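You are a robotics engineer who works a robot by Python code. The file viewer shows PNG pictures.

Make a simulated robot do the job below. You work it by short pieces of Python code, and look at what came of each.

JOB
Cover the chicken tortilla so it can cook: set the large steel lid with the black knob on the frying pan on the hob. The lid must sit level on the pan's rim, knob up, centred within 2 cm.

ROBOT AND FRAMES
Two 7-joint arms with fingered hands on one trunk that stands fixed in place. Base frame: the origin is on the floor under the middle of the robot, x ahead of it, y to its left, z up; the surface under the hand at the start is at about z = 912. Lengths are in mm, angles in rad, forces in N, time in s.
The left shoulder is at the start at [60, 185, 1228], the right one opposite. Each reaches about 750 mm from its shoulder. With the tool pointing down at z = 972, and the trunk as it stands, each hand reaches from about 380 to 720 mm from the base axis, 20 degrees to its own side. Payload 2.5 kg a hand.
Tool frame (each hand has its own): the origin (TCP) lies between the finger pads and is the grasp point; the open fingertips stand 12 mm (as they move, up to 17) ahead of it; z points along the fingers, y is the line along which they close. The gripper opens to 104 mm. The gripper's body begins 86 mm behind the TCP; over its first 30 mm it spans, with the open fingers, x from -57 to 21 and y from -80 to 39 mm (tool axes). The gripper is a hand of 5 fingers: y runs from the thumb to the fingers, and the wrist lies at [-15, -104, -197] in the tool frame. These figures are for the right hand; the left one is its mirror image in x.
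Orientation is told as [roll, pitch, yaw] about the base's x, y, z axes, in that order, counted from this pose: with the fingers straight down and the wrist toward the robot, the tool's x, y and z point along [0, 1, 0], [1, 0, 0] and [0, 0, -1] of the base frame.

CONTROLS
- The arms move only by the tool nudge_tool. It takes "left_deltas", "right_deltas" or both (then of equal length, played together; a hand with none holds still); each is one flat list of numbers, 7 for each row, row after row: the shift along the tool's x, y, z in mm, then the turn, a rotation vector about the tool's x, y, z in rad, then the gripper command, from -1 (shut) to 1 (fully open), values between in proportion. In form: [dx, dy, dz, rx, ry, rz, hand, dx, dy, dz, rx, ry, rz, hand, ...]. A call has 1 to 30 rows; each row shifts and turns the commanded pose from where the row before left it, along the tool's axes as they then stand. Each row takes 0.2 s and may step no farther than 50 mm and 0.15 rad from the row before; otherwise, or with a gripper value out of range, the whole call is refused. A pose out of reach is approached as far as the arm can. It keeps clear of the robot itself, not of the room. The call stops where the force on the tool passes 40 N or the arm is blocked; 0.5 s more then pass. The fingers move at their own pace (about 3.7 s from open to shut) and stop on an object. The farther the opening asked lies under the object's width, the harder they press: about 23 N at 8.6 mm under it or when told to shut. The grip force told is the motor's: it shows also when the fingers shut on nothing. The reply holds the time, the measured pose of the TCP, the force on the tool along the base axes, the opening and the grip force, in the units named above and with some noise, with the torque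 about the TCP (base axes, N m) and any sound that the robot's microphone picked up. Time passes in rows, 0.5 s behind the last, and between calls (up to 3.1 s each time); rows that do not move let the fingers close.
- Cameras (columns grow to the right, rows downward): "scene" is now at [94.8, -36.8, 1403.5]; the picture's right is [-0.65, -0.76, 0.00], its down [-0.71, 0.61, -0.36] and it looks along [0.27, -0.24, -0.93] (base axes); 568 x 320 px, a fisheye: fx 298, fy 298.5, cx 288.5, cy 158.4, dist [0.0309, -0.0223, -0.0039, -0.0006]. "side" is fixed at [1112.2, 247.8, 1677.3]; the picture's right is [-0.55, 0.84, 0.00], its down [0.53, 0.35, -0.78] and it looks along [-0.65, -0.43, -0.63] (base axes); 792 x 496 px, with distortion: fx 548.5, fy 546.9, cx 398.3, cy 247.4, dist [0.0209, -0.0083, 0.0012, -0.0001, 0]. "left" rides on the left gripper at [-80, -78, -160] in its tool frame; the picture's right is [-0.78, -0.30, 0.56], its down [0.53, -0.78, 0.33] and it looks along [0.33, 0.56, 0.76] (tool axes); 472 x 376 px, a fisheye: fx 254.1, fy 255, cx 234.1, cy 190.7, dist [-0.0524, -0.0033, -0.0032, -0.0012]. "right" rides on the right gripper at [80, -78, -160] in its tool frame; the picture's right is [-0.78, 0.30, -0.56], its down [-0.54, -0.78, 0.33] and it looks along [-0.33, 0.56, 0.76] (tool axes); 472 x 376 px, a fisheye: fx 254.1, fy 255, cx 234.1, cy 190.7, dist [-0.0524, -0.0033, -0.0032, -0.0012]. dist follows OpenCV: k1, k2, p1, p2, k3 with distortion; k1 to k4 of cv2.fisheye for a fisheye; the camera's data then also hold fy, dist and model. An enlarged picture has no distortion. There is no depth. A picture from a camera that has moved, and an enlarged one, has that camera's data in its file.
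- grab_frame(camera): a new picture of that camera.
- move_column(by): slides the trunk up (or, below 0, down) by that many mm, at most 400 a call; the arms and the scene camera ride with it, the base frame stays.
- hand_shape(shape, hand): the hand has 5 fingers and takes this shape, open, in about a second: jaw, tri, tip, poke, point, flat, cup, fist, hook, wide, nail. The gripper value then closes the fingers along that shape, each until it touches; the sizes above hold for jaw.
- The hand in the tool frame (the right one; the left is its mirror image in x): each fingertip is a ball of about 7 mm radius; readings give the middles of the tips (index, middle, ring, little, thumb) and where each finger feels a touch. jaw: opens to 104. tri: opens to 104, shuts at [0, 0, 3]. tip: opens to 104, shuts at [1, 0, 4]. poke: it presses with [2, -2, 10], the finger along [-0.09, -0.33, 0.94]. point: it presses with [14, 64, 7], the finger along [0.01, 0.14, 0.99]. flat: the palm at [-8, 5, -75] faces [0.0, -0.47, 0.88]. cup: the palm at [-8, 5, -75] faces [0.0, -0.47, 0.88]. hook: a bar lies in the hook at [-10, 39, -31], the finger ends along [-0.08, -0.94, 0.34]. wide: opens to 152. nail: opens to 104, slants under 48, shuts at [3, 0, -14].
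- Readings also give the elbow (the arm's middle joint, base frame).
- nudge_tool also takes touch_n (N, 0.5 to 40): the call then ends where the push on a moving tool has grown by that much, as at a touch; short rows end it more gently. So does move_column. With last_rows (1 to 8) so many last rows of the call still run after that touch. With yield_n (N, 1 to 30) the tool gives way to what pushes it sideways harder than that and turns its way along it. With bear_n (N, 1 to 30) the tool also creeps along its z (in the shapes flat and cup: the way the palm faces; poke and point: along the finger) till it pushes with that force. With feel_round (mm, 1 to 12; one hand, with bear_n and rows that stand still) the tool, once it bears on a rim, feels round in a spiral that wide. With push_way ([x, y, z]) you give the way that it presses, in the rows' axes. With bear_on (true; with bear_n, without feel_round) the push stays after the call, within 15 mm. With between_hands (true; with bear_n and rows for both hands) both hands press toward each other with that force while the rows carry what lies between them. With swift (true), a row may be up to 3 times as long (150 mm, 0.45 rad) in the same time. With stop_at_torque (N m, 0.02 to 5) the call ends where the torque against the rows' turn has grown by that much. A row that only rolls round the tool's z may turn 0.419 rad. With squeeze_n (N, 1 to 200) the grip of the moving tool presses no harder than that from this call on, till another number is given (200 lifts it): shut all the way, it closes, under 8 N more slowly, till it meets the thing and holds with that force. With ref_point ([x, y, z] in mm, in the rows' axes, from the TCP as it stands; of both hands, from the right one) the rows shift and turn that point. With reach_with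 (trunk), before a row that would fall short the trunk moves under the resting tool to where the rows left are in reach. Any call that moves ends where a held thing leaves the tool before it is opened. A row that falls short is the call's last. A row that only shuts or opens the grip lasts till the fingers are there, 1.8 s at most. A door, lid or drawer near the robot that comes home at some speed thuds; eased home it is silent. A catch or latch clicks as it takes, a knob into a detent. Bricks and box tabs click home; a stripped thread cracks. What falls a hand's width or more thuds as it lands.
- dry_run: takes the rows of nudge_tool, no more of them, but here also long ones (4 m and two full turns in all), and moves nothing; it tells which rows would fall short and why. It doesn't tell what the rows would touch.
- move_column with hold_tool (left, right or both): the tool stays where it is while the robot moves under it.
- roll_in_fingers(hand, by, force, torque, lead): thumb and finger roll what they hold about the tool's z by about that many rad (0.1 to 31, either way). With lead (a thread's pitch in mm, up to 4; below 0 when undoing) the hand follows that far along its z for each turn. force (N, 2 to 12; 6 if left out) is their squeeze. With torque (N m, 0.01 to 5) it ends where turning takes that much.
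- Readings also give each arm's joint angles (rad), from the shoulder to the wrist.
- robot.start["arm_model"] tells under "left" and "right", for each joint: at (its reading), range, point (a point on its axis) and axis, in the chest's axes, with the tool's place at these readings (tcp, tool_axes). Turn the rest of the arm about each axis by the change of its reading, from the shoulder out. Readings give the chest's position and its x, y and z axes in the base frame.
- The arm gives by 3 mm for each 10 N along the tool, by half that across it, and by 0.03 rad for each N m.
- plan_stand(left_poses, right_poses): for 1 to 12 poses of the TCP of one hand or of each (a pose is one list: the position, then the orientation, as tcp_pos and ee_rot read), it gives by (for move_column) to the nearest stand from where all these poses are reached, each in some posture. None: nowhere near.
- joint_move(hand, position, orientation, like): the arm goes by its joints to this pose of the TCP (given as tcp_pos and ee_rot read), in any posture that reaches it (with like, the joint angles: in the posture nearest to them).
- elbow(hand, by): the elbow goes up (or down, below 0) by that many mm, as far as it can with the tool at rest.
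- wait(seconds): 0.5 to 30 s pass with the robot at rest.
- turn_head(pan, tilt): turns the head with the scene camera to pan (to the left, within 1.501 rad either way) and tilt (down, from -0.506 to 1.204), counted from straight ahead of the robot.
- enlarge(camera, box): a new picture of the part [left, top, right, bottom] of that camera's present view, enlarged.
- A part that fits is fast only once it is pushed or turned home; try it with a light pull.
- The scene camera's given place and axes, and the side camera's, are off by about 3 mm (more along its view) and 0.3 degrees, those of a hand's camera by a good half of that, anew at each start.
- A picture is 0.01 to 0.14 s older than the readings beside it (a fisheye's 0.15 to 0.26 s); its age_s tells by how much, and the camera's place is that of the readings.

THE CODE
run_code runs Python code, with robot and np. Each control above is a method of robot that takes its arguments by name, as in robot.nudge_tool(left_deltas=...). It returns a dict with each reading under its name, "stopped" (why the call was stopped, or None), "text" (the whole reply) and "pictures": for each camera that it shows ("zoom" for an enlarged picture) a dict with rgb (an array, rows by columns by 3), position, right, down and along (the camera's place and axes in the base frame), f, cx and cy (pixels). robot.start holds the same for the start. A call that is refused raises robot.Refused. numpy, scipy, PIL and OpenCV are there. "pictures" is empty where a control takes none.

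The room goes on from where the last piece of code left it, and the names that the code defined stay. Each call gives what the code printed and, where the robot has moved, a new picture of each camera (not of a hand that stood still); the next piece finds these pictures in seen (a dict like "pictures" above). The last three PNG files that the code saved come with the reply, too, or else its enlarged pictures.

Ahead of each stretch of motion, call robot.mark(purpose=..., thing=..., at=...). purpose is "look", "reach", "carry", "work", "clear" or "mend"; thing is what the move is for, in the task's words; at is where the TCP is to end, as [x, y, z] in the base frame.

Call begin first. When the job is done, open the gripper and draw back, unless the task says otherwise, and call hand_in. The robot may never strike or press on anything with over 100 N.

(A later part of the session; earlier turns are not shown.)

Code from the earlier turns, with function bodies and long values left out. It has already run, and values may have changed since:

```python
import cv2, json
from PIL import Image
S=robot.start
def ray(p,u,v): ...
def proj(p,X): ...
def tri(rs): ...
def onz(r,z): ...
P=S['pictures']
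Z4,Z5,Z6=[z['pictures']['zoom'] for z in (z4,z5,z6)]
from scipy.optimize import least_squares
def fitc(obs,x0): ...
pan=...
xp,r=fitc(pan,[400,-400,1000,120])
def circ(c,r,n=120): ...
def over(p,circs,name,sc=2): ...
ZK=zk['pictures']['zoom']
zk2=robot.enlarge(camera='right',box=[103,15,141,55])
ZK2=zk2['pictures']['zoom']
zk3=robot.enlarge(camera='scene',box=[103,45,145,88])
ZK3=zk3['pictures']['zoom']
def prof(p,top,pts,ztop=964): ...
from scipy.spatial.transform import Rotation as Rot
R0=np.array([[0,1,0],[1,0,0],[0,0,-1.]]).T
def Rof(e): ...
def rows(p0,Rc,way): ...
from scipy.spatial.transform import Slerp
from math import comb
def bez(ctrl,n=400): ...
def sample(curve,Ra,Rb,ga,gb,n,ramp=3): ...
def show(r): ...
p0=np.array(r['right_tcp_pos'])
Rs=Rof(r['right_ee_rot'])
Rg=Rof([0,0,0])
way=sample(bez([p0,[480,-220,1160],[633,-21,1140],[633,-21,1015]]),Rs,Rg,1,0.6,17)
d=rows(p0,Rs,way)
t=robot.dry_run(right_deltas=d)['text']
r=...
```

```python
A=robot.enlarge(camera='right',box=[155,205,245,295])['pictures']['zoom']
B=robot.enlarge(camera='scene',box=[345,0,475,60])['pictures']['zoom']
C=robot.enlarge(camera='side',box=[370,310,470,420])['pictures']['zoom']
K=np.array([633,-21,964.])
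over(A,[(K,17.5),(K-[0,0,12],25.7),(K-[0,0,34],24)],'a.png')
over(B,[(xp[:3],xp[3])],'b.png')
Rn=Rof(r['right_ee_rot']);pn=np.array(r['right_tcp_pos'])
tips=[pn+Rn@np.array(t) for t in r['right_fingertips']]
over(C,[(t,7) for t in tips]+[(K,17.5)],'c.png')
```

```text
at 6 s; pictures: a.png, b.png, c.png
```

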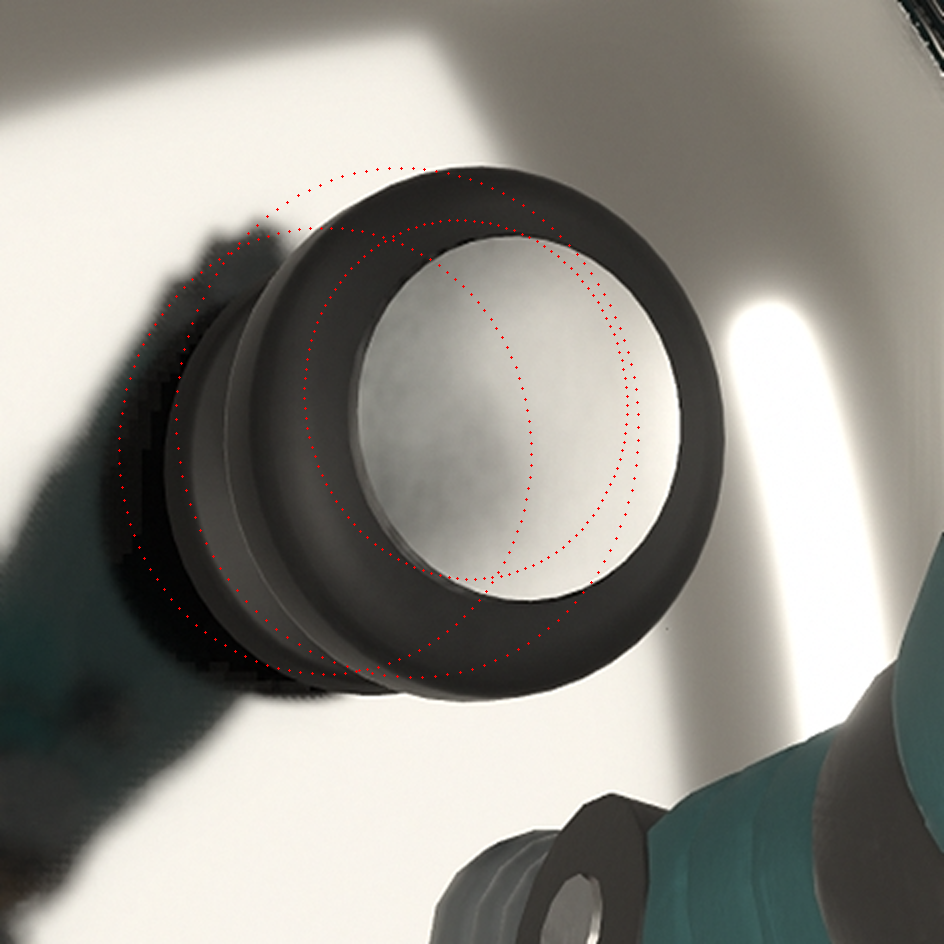

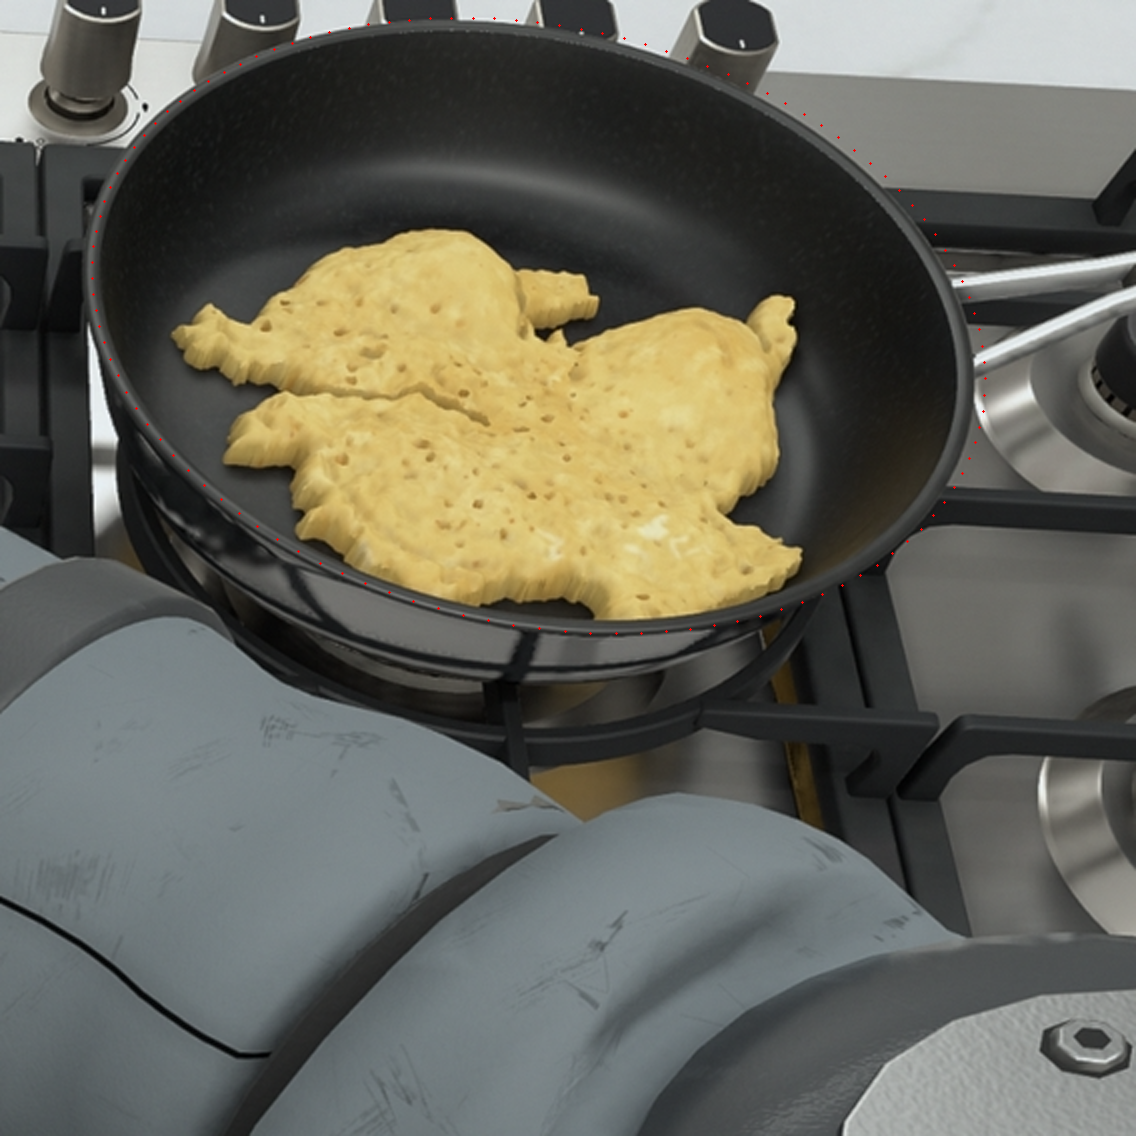

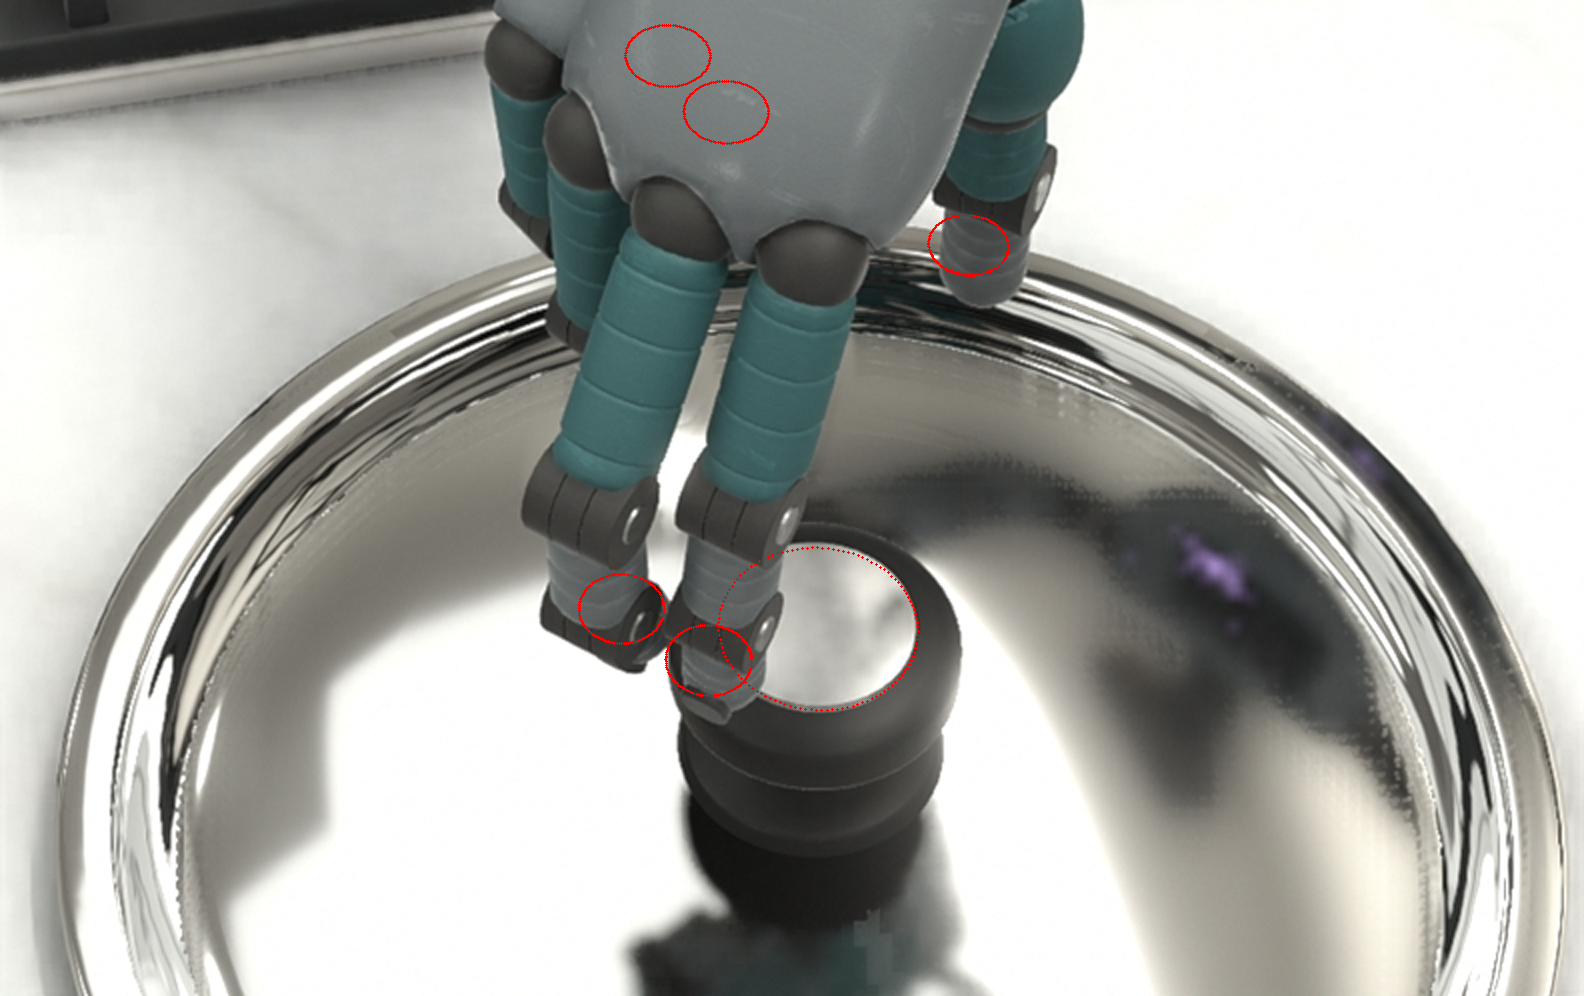

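```python
ra=ray(A,259.5,209)
for z in (960,964,968,972): print(z,onz(ra,z).round(1),onz(ray(ZK,400,170),z).round(1),onz(ray(ZK3,245,243),z).round(1),onz(ray(ZK2,255,201),z).round(1),onz(ray(Z4,196.5,348.5),z).round(1))
print(tri([ra,ray(ZK,400,170)]),tri([ra,ray(ZK2,255,201)]),tri([ra,ray(C,409-5,314-9)]))
D=robot.enlarge(camera='right',box=[170,140,330,330])['pictures']['zoom']
over(D,[(t,7) for t in tips],'a.png')
print(A['position'],pn+Rn@np.array([80,-78,-160]))
```

```text
960 [634.7 -28.2 960. ] [630.  -23.1 960. ] [635.1 -19.7 960. ] [641.8 -18.2 960. ] [638.5 -26.6 960. ]
964 [633.2 -26.6 964. ] [632.7 -21.6 964. ] [630.2 -19.8 964. ] [636.6 -21.1 964. ] [635.7 -23.8 964. ]
968 [631.8 -25.  968. ] [635.4 -20.1 968. ] [625.3 -20.  968. ] [631.3 -23.9 968. ] [632.8 -21.  968. ]
972 [630.3 -23.5 972. ] [638.1 -18.6 972. ] [620.4 -20.1 972. ] [626.1 -26.8 972. ] [630.  -18.2 972. ]
(array([632.67600756, -23.78736202, 964.81136643]), [np.float64(2.326187876321833), np.float64(2.3261878763218373)]) (array([631.19424132, -24.46026034, 968.56624634]), [np.float64(0.4579929133019429), np.float64(0.45799291330196384)]) (array([632.20334712, -24.45351739, 966.49673575]), [np.float64(1.0875582264445944), np.float64(1.0875582264446055)])
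[ 555.4   57.9 1178.1] [ 554.26014651   57.7571194  1177.09256109]
at 6 s; pictures: a.png
```

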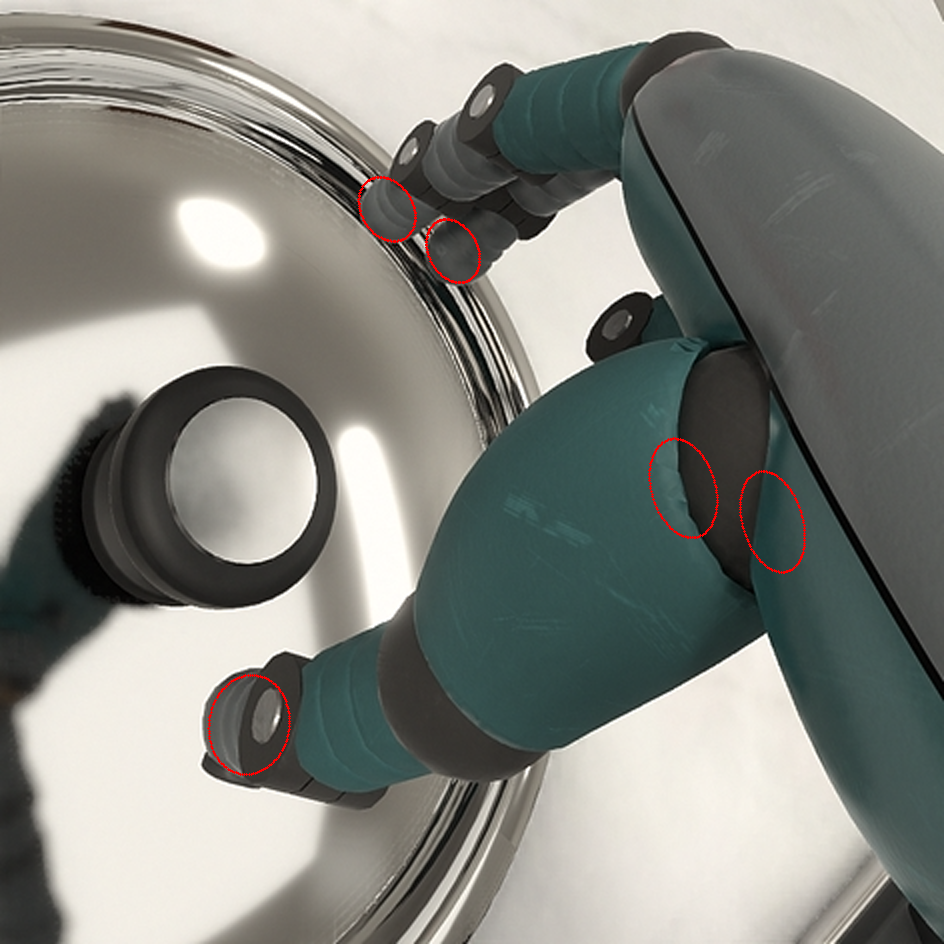

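```python
def cur(r): return np.array(r['right_tcp_pos']),Rof(r['right_ee_rot'])
G=np.array([632,-24.5,952.])
robot.mark(purpose='reach',thing='black knob of the large steel lid',at=G.tolist())
p0,Rs=cur(r)
way=sample(bez([p0,G]),Rs,Rg,0.6,0.5,5,ramp=2)
r=robot.nudge_tool(right_deltas=rows(p0,Rs,way));show(r)
if r['stopped'] is None and np.linalg.norm(r['right_force'])<4 and np.linalg.norm(cur(r)[0]-G)<3:
    r=robot.nudge_tool(right_deltas=[0,0,0,0,0,0,-1]*2);show(r)
```

```text
time: 7.5
right_tcp_pos: [632.5, -22.5, 950.3]
right_ee_rot: [0.003, -0.002, 0.002]
right_force: [-0.3, -0.6, 0.1]
right_ft_torque: [-0.01, 0.02, -0.01]
right_finger_gap: 78.8
right_grip_force: 0.1
right_shape: tri
right_fingertips: [[8.8, 47.6, 3.5], [-9.0, 46.1, 4.0], [-24.8, -7.1, -55.1], [-36.2, -7.8, -62.2], [-0.4, -47.4, 2.7]]
right_joint angles: [1.227, 0.096, -1.159, 0.887, 0.628, -1.138, 0.791]
right_elbow: [317.7, -193.9, 1146.4]
right joints allow a turn about the tool's z of: [0.524, -0.698]
trunk travel left (down, up): [-783.0, 67.0]
chest position: [5.4, 2.9, 1229.0]
chest axes: [[1.0, 0.0, -0.0044], [0.0, 1.0, -0.0016], [0.0044, 0.0016, 1.0]]
head pan, tilt: [-0.712, 1.201]
time: 10.7
right_tcp_pos: [632.6, -22.2, 950.6]
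right_ee_rot: [0.003, -0.002, 0.002]
right_force: [-0.7, 0.0, -1.0]
right_mean force: [0.03, -0.07, -0.18]
right_ft_torque: [-0.01, 0.0, 0.02]
right_finger_gap: 32.9
right_grip_force: 22.0
right_shape: tri
right_fingertips: [[8.9, 23.2, 4.4], [-8.8, 20.1, 2.7], [-25.4, -5.8, -64.8], [-37.3, -6.3, -70.0], [-1.3, -26.1, 3.0]]
right_touch: [[9.8, 25.7, -6.9], [-8.2, 19.5, 0.8], -, -, [-1.0, -24.1, -6.1]]
right_joint angles: [1.227, 0.098, -1.159, 0.894, 0.627, -1.141, 0.792]
right_elbow: [317.7, -193.9, 1146.4]
right joints allow a turn about the tool's z of: [0.524, -0.698]
trunk travel left (down, up): [-783.0, 67.0]
chest position: [5.8, 2.4, 1228.8]
chest axes: [[1.0, 0.0, -0.0051], [0.0, 1.0, -0.0016], [0.0051, 0.0016, 1.0]]
head pan, tilt: [-0.712, 1.201]
at 11 s; pictures: scene, right, side
```

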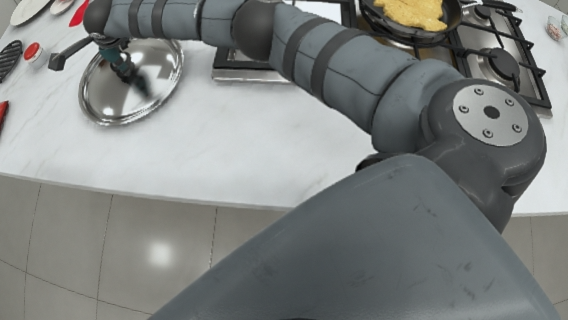

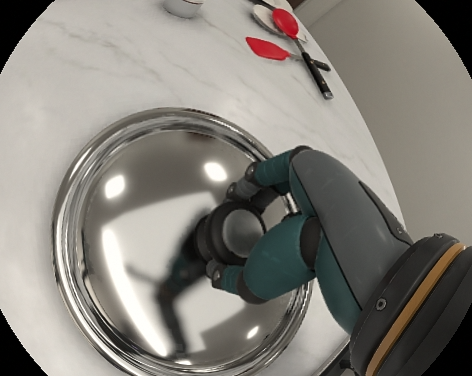

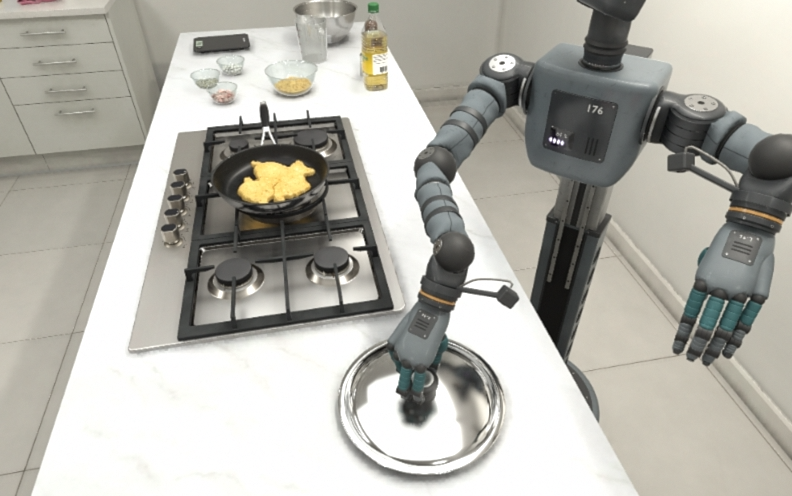

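```python
L0=robot.enlarge(camera='side',box=[325,320,525,490])['pictures']['zoom']
H0=seen['right'];pg,Rgm=cur(r)
robot.mark(purpose='carry',thing='large steel lid',at=[342,-618,1040])
p0,Rs=cur(r)
way=sample(bez([p0,p0+[0,0,60],p0+[-5,-10,115]]),Rs,Rs,-1,-1,8,ramp=3)
r=robot.nudge_tool(right_deltas=rows(p0,Rs,way));show(r)
L1=robot.enlarge(camera='side',box=[310,250,550,450])['pictures']['zoom']
L2=robot.enlarge(camera='left',box=[335,15,472,165])['pictures']['zoom']
```

```text
time: 12.7
right_tcp_pos: [627.8, -33.6, 1069.2]
right_ee_rot: [0.005, -0.004, 0.002]
right_force: [0.3, -0.1, 0.0]
right_ft_torque: [-0.04, 0.01, 0.03]
right_finger_gap: 15.4
right_grip_force: 0.1
right_shape: tri
right_fingertips: [[8.4, 15.4, 2.9], [-8.6, 12.9, 2.8], [-25.0, -6.0, -61.2], [-35.9, -8.3, -65.7], [-0.3, -11.8, 2.1]]
right_joint angles: [1.408, 0.145, -1.049, 1.023, 0.719, -1.405, 0.73]
right_elbow: [329.5, -207.4, 1194.2]
right joints allow a turn about the tool's z of: [0.698, -0.873]
trunk travel left (down, up): [-783.0, 67.0]
chest position: [4.7, 1.4, 1228.3]
chest axes: [[1.0, -0.0001, -0.0044], [0.0001, 1.0, -0.0013], [0.0044, 0.0013, 1.0]]
head pan, tilt: [-0.712, 1.201]
stopped in row 8 (right hand): the held thing left the tool; the commanded pose is now the measured one
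at 14 s; pictures: scene, right, side, 042_zoom.png, 044_zoom.png, 045_zoom.png
```

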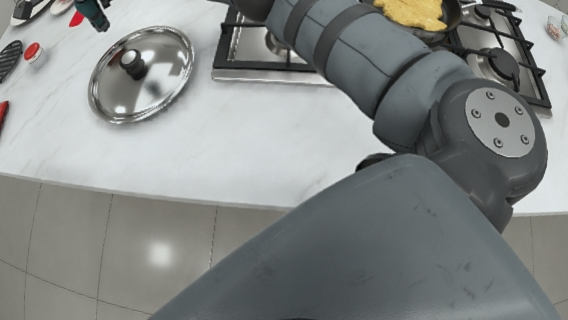

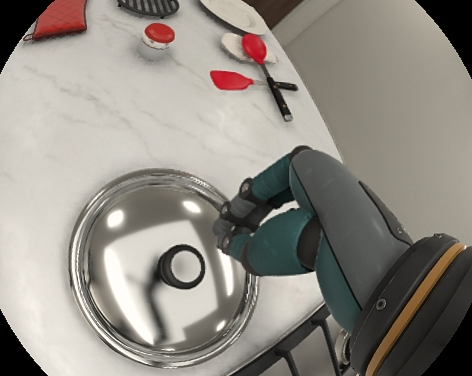

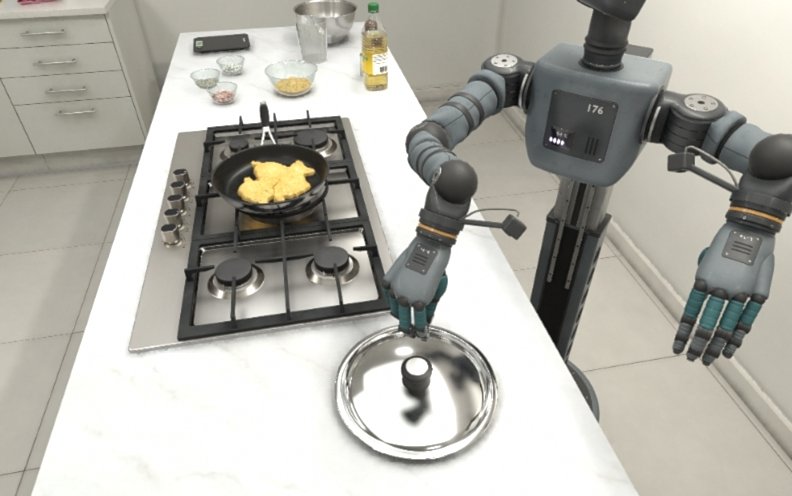

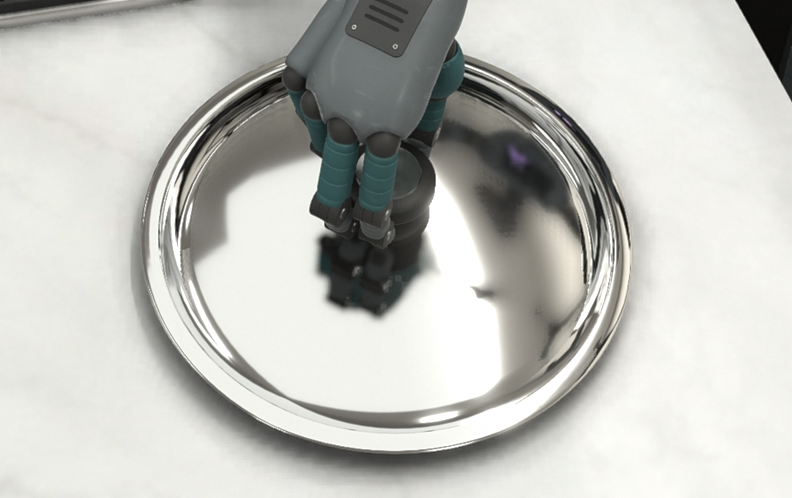

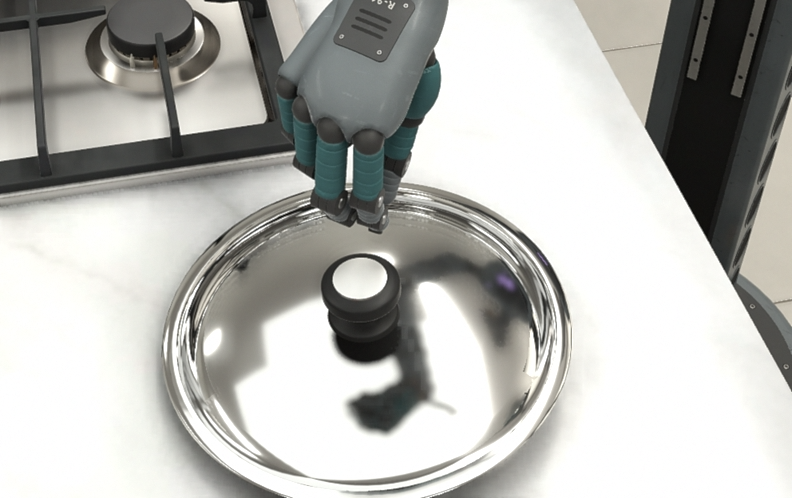

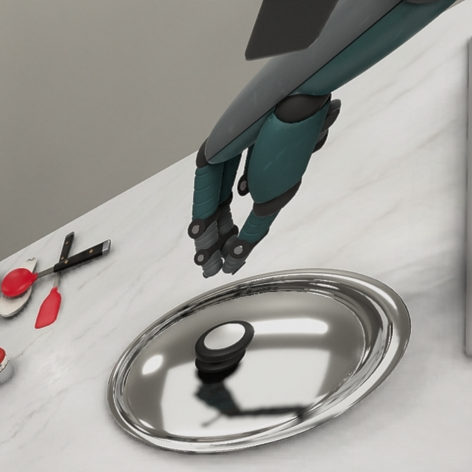

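```python
A2=robot.enlarge(camera='right',box=[140,222,230,312])['pictures']['zoom']
ZKb=robot.enlarge(camera='side',box=[386,343,446,413])['pictures']['zoom']
Image.fromarray(A2['rgb']).save('a.png');Image.fromarray(ZKb['rgb']).save('b.png')
K=np.array([632,-24.5,967.])
sc=7
im=cv2.resize(H0['rgb'],None,fx=sc,fy=sc,interpolation=cv2.INTER_CUBIC)
im=(255*(im/255.)**0.6).astype(np.uint8)
for c,rr in [(K,17.5),(K-[0,0,12],25.7)]:
    for q in proj(H0,circ(c,rr,60)): cv2.circle(im,(int((q[0]+.5)*sc),int((q[1]+.5)*sc)),1,(255,0,0),-1)
for t in [[8.9, 23.2, 4.4], [-8.8, 20.1, 2.7],[-1.3, -26.1, 3.0]]:
    q=proj(H0,pg+Rgm@np.array(t))[0];cv2.circle(im,(int((q[0]+.5)*sc),int((q[1]+.5)*sc)),4,(0,255,0),-1)
Image.fromarray(im[150*sc:310*sc,175*sc:315*sc]).save('c.png')
```

```text
at 14 s; pictures: a.png, b.png, c.png
```

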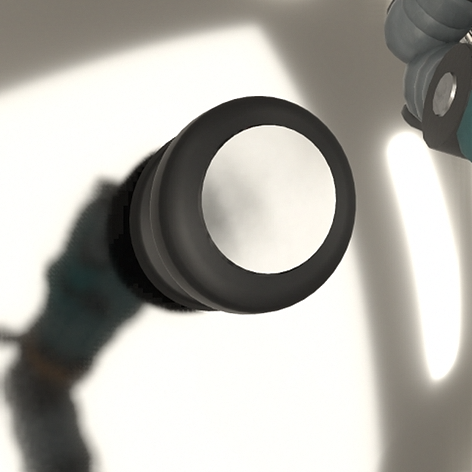

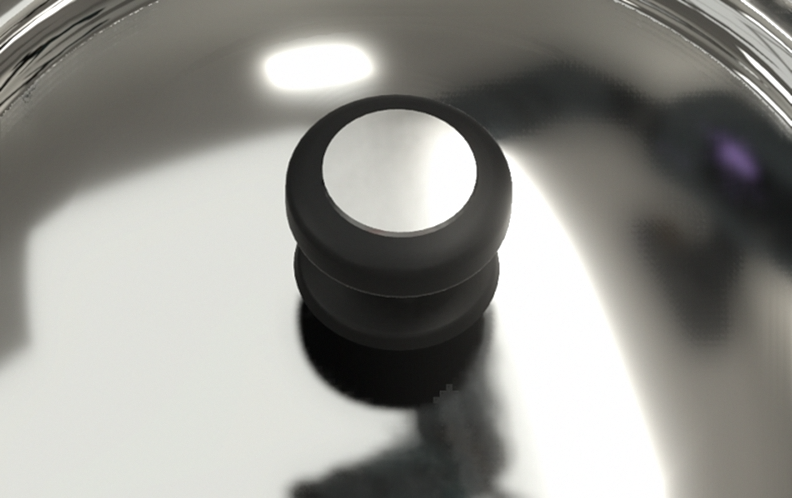

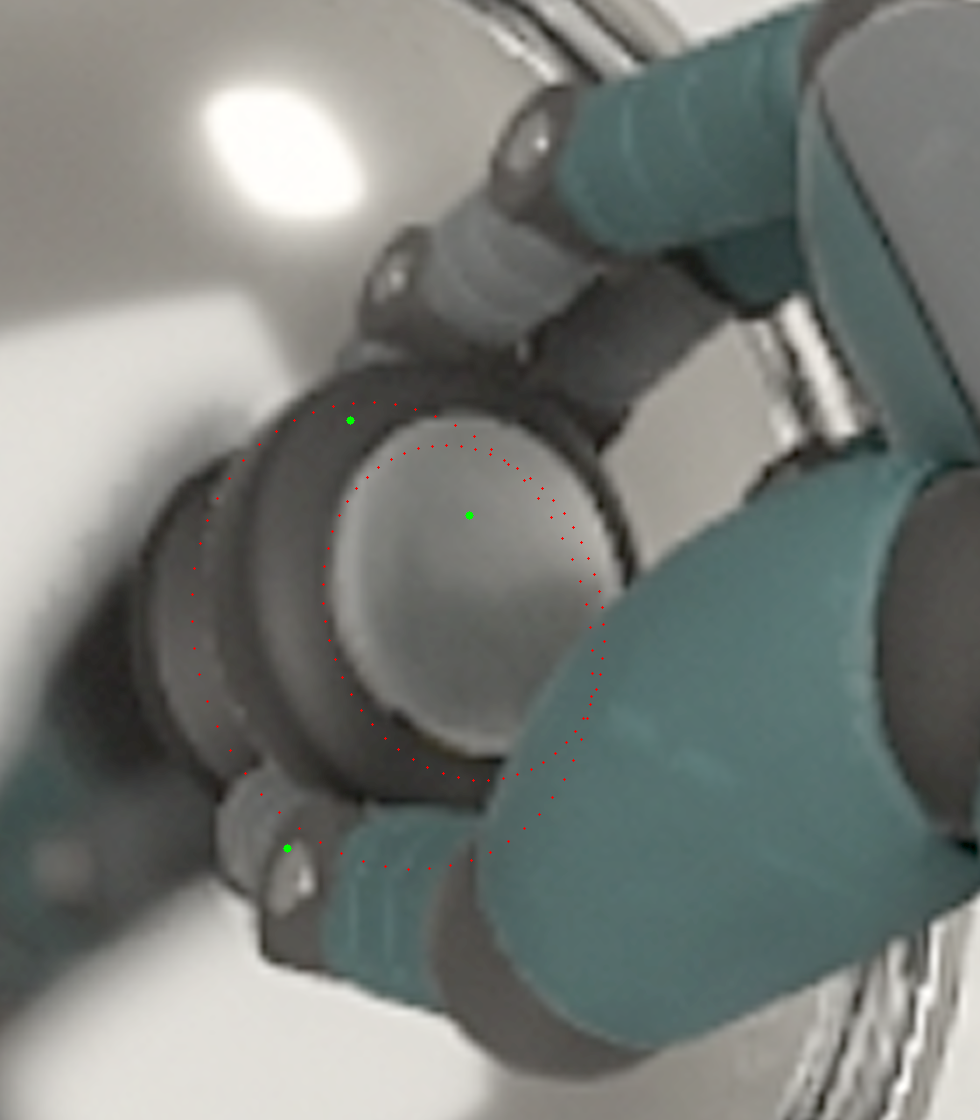

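```python
rb=ray(H0,242.8,233.2)
print(tri([ra,rb]))
for z in (963,965,967,969):
    X=onz(rb,z);print(z,X.round(1),'tool',(Rgm.T@(X-pg)).round(1),'| before',onz(ra,z).round(1),onz(ray(ZK,400,170),z).round(1),'| now',onz(ray(A2,268.5,199.5),z).round(1),onz(ray(ZKb,399.5,170.5),z).round(1))
print(Rgm.T@(H0['position']-pg), Rn.T@(A['position']-pn), cur(r)[1].T@(A2['position']-cur(r)[0]))
print(Rgm.T@H0['along'],Rn.T@A['along'],cur(r)[1].T@A2['along'])
def discfit(p,seed,th=110):
    g=cv2.cvtColor(p['rgb'],cv2.COLOR_RGB2GRAY);n,lab=cv2.connectedComponents((g>th).astype(np.uint8))
    m=(lab==lab[seed[1],seed[0]]).astype(np.uint8)
    return max(cv2.findContours(m,cv2.RETR_EXTERNAL,cv2.CHAIN_APPROX_NONE)[0],key=len)[:,0][::8]
for p,sd in ((A,(260,209)),(A2,(268,200)),(ZK,(400,170)),(ZKb,(400,170))):
    pts=np.array([onz(ray(p,*q),967) for q in discfit(p,sd,100)])
    s=least_squares(lambda x:np.hypot(pts[:,0]-x[0],pts[:,1]-x[1])-x[2],[*pts.mean(0)[:2],17]);print(s.x.round(2),s.fun.std().round(2))
E=robot.enlarge(camera='left',box=[405,0,472,80])['pictures']['zoom']
F=robot.enlarge(camera='scene',box=[60,0,130,50])['pictures']['zoom']
```

```text
(array([630.97509571, -22.21211079, 972.5976085 ]), [np.float64(1.3182284436531693), np.float64(1.318228443653145)])
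963 [637.1 -26.6 963. ] tool [ -4.3   4.5 -12.4] | before [633.6 -27.  963. ] [632.1 -22.  963. ] | now [622.1 -47.3 963. ] [617.2 -42.7 963. ]
965 [636.  -25.5 965. ] tool [ -3.2   3.4 -14.4] | before [632.9 -26.2 965. ] [633.4 -21.2 965. ] | now [621.6 -46.6 965. ] [618.6 -41.8 965. ]
967 [634.9 -24.3 967. ] tool [ -2.1   2.3 -16.4] | before [632.2 -25.4 967. ] [634.7 -20.5 967. ] | now [621.  -45.9 967. ] [619.9 -41.  967. ]
969 [633.8 -23.2 969. ] tool [ -1.    1.2 -18.4] | before [631.4 -24.6 969. ] [636.1 -19.7 969. ] | now [620.5 -45.2 969. ] [621.3 -40.2 969. ]
[  79.13424473  -75.92169503 -160.41548408] [  80.14098718  -76.8633174  -161.01128101] [  81.46337765  -77.19262312 -161.30476446]
[-0.33370148  0.55481297  0.76221348] [-0.33346351  0.55552043  0.76164068] [-0.33442892  0.55509143  0.76156385]
[632.88 -25.78  17.6 ] 0.07
[621.79 -46.18  17.84] 0.11
[634.85 -20.39  17.81] 0.28
[620.16 -40.97  17.81] 0.31
at 14 s; pictures: 049_zoom.png, 050_zoom.png
```

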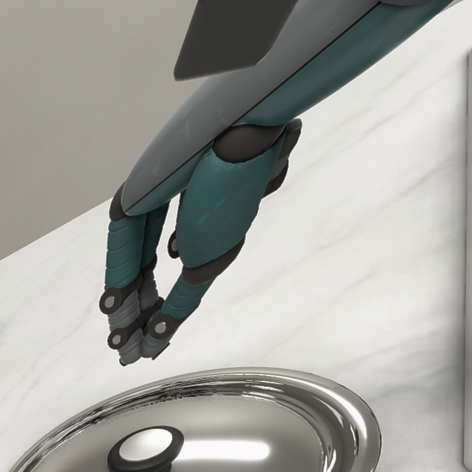

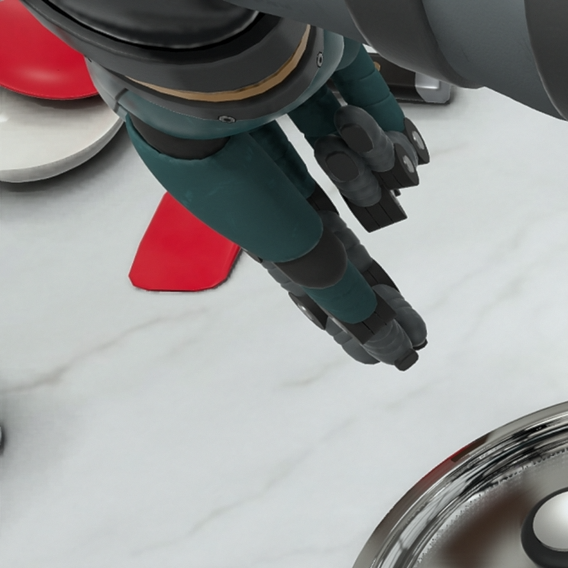

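```python
G=np.array([620,-41,957.])
robot.mark(purpose='mend',thing='black knob of the large steel lid',at=G.tolist())
r=robot.hand_shape(shape='jaw',hand='right');show(r)
p0,Rs=cur(r)
way=sample(bez([p0,G+[0,0,60],G]),Rs,Rg,1,0.45,7,ramp=2)
r=robot.nudge_tool(right_deltas=rows(p0,Rs,way));show(r)
A3=robot.enlarge(camera='right',box=[170,155,320,315])['pictures']['zoom']
```

```text
time: 15.1
right_tcp_pos: [627.7, -33.1, 1069.3]
right_ee_rot: [0.003, -0.002, 0.002]
right_force: [-0.2, -0.9, 0.0]
right_ft_torque: [0.01, 0.01, 0.01]
right_finger_gap: 97.6
right_grip_force: 0.0
right_shape: jaw
right_fingertips: [[5.5, 53.9, 3.8], [-11.4, 54.4, 6.0], [-29.6, 55.2, 0.5], [-43.5, 47.9, -15.2], [0.9, -56.2, 3.2]]
right_joint angles: [1.41, 0.143, -1.049, 1.019, 0.719, -1.405, 0.728]
right_elbow: [330.7, -204.8, 1194.9]
trunk travel left (down, up): [-783.0, 67.0]
chest position: [4.7, 1.6, 1228.3]
chest axes: [[1.0, 0.0, -0.0044], [0.0, 1.0, -0.0015], [0.0044, 0.0015, 1.0]]
head pan, tilt: [-0.712, 1.201]
time: 18.0
right_tcp_pos: [620.0, -41.5, 954.9]
right_ee_rot: [0.003, -0.002, 0.002]
right_force: [0.5, -0.3, 0.0]
right_ft_torque: [-0.04, 0.0, -0.01]
right_finger_gap: 73.8
right_grip_force: 0.1
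right_shape: jaw
right_fingertips: [[5.8, 43.9, 3.5], [-11.1, 44.9, 4.1], [-27.6, 45.3, 1.1], [-42.6, 46.8, -14.1], [0.2, -45.2, 3.7]]
right_joint angles: [1.173, 0.19, -1.101, 1.065, 0.588, -1.215, 0.799]
right_elbow: [309.8, -222.0, 1133.4]
right joints allow a turn about the tool's z of: [0.698, -0.873]
trunk travel left (down, up): [-783.0, 67.0]
chest position: [4.6, 1.5, 1228.3]
chest axes: [[1.0, 0.0, -0.0043], [0.0, 1.0, -0.0014], [0.0043, 0.0014, 1.0]]
head pan, tilt: [-0.712, 1.201]
at 18 s; pictures: scene, right, side, 053_zoom.png
```

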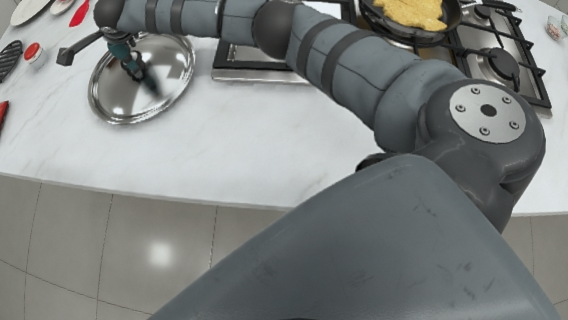

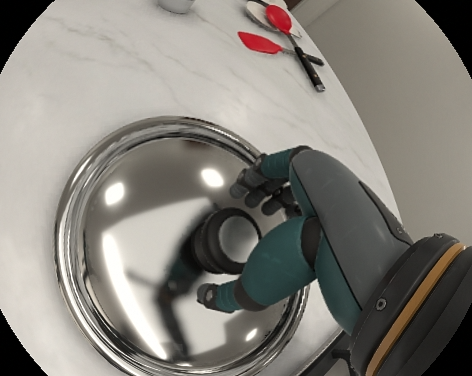

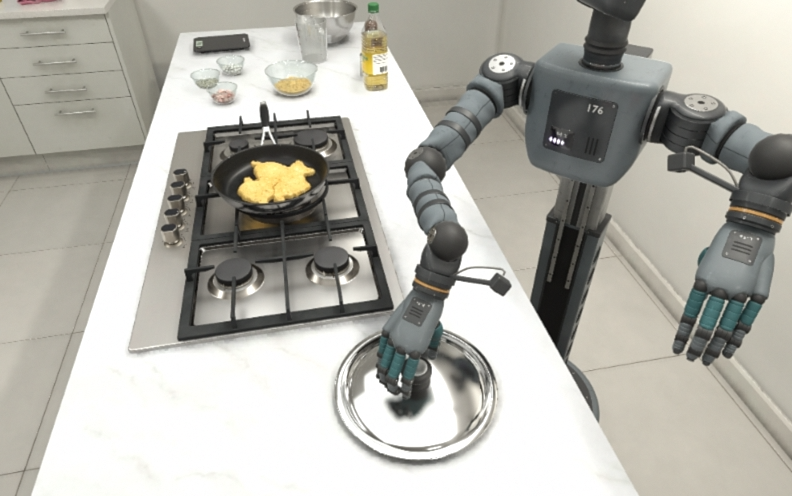

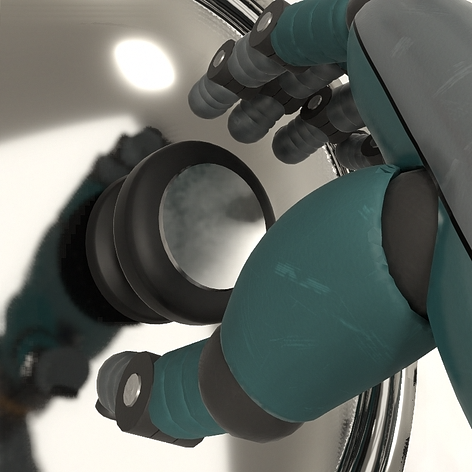

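```python
p1,R1=cur(r)
disc=[(159,215),(165,188),(180,171),(205,164),(235,173),(256,196),(163,243),(178,270),(200,286),(222,290)]
edge=[(114,225),(118,255),(131,285),(155,312),(185,324),(118,198)]
for nm,pp,zs in (('disc',disc,(963,965,967,969)),('edge',edge,(951,953,955,957))):
  for z in zs:
    pts=np.array([onz(ray(A3,*q),z) for q in pp])
    s=least_squares(lambda x:np.hypot(pts[:,0]-x[0],pts[:,1]-x[1])-x[2],[620,-45,17]);print(nm,z,s.x.round(2),s.fun.std().round(2),(R1.T@(np.r_[s.x[:2],z]-p1)).round(1))
print(R1.T@(A3['position']-p1))
K=np.array([620,-45.8,967.])
tips=[p1+R1@np.array(t) for t in r['right_fingertips']]
over(A3,[(K,17.8),(K-[0,0,12],25.7),(K-[0,0,34],24)]+[(t,7) for t in tips],'a.png')
u=proj(P['left'],K-[0,0,10])[0];print(u)
E=robot.enlarge(camera='left',box=[int(u[0]-30),int(u[1]-30),int(u[0]+30),int(u[1]+30)])['pictures']['zoom']
over(E,[],'b.png')
```

```text
disc 963 [619.52 -45.3   18.26] 0.24 [-3.8 -0.5 -8.1]
disc 965 [618.5  -44.2   18.02] 0.24 [ -2.7  -1.5 -10.1]
disc 967 [617.49 -43.1   17.78] 0.24 [ -1.6  -2.5 -12.1]
disc 969 [616.47 -41.99  17.54] 0.24 [ -0.4  -3.5 -14.1]
edge 951 [619.64 -45.81  26.33] 0.1 [-4.3 -0.4  3.9]
edge 953 [618.69 -44.78  26.01] 0.1 [-3.3 -1.3  1.9]
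edge 955 [617.75 -43.75  25.7 ] 0.1 [-2.2 -2.3 -0.1]
edge 957 [616.8  -42.72  25.38] 0.09 [-1.2 -3.2 -2.1]
[  81.13984308  -77.81648744 -161.01326078]
[420.25242126  77.17737272]
at 18 s; pictures: a.png, b.png
```

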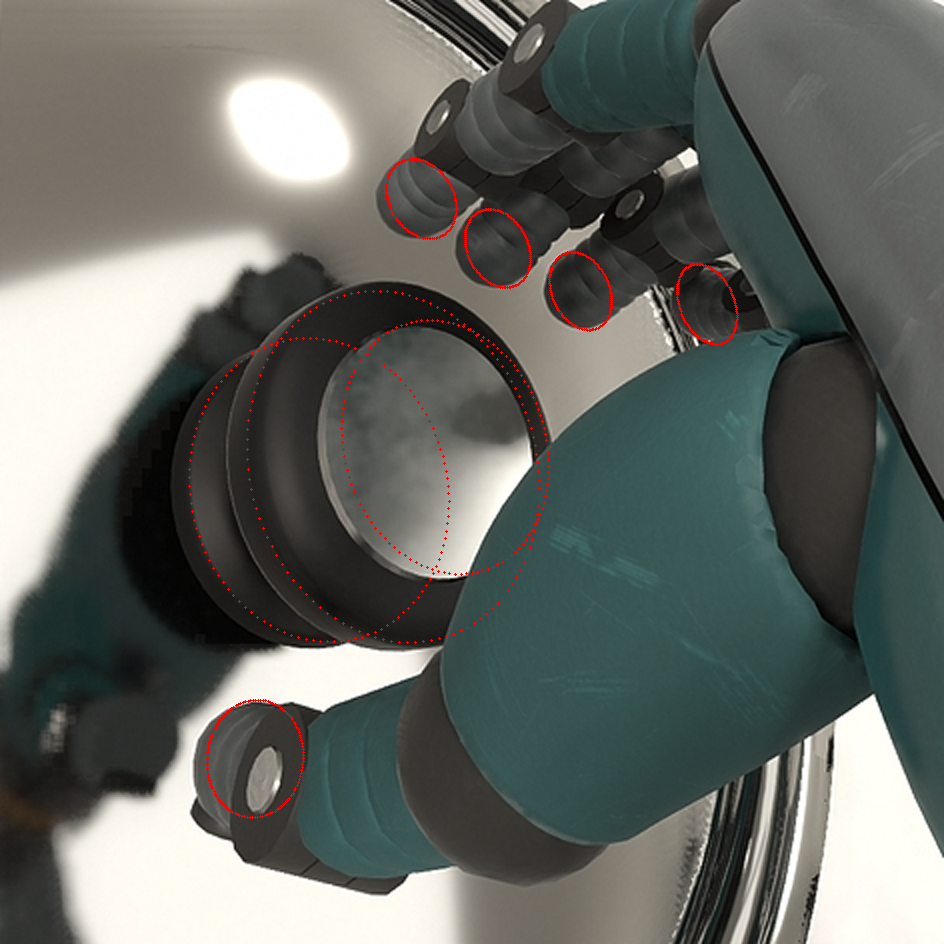

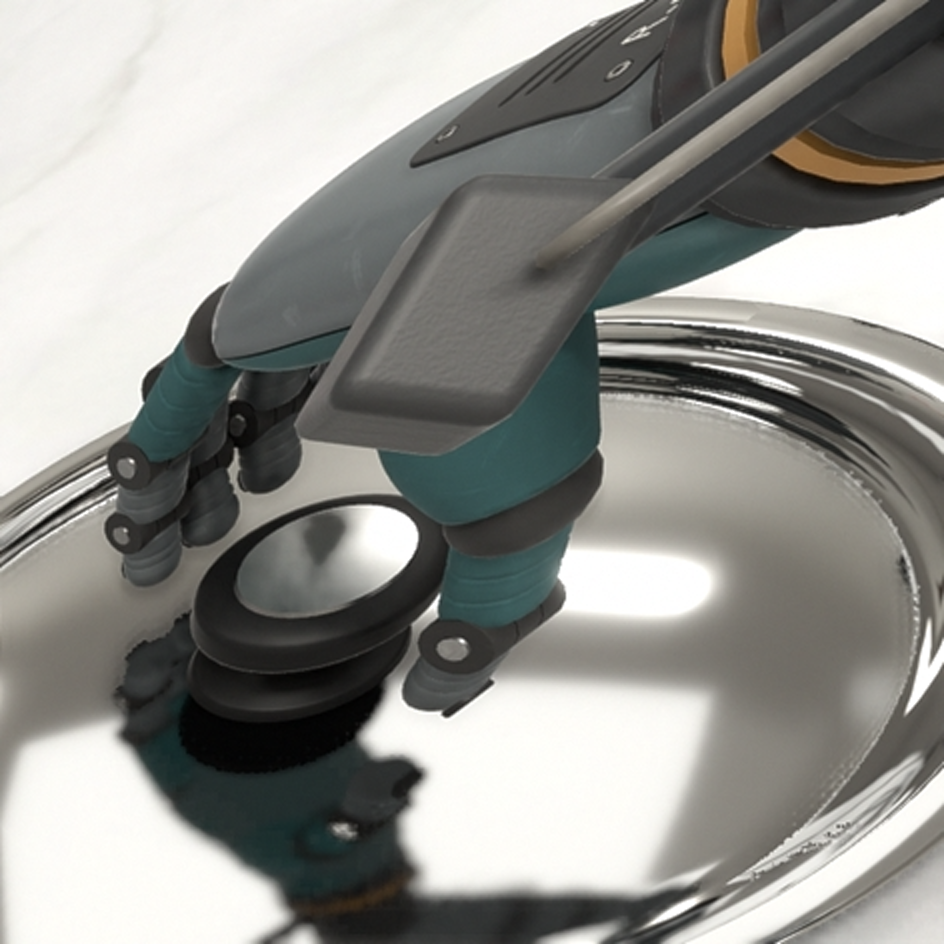

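```python
r=robot.nudge_tool(right_deltas=[1.8,-0.7,-1.5,0,0,0,-1]+[0,0,0,0,0,0,-1]*2);show(r)
A4=robot.enlarge(camera='right',box=[170,155,320,315])['pictures']['zoom']
E=robot.enlarge(camera='left',box=[int(u[0]-30),int(u[1]-30),int(u[0]+30),int(u[1]+30)])['pictures']['zoom']
F=robot.enlarge(camera='side',box=[375,343,446,413])['pictures']['zoom']
over(A4,[],'a.png');over(E,[],'b.png');over(F,[],'c.png',1)
```

```text
time: 19.1
right_tcp_pos: [618.0, -38.5, 956.8]
right_ee_rot: [0.003, -0.002, 0.002]
right_force: [0.2, 0.0, 0.6]
right_mean force: [0.1, -0.03, -0.11]
right_ft_torque: [-0.01, 0.0, 0.01]
right_finger_gap: 49.7
right_grip_force: 0.1
right_shape: jaw
right_fingertips: [[5.4, 29.8, 4.3], [-11.0, 31.8, 4.3], [-27.3, 32.5, 0.8], [-41.5, 34.2, -11.9], [0.0, -31.5, 3.0]]
right_touch: [[4.0, 25.4, 2.0], [-9.8, 27.0, 1.3], -, -, -]
right_joint angles: [1.176, 0.187, -1.101, 1.068, 0.586, -1.223, 0.805]
right_elbow: [310.9, -216.6, 1135.5]
right joints allow a turn about the tool's z of: [0.698, -1.047]
trunk travel left (down, up): [-783.0, 67.0]
chest position: [4.6, 1.6, 1228.3]
chest axes: [[1.0, 0.0, -0.0043], [0.0, 1.0, -0.0014], [0.0043, 0.0014, 1.0]]
head pan, tilt: [-0.712, 1.201]
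at 19 s; pictures: scene, right, side, a.png, b.png, c.png
```

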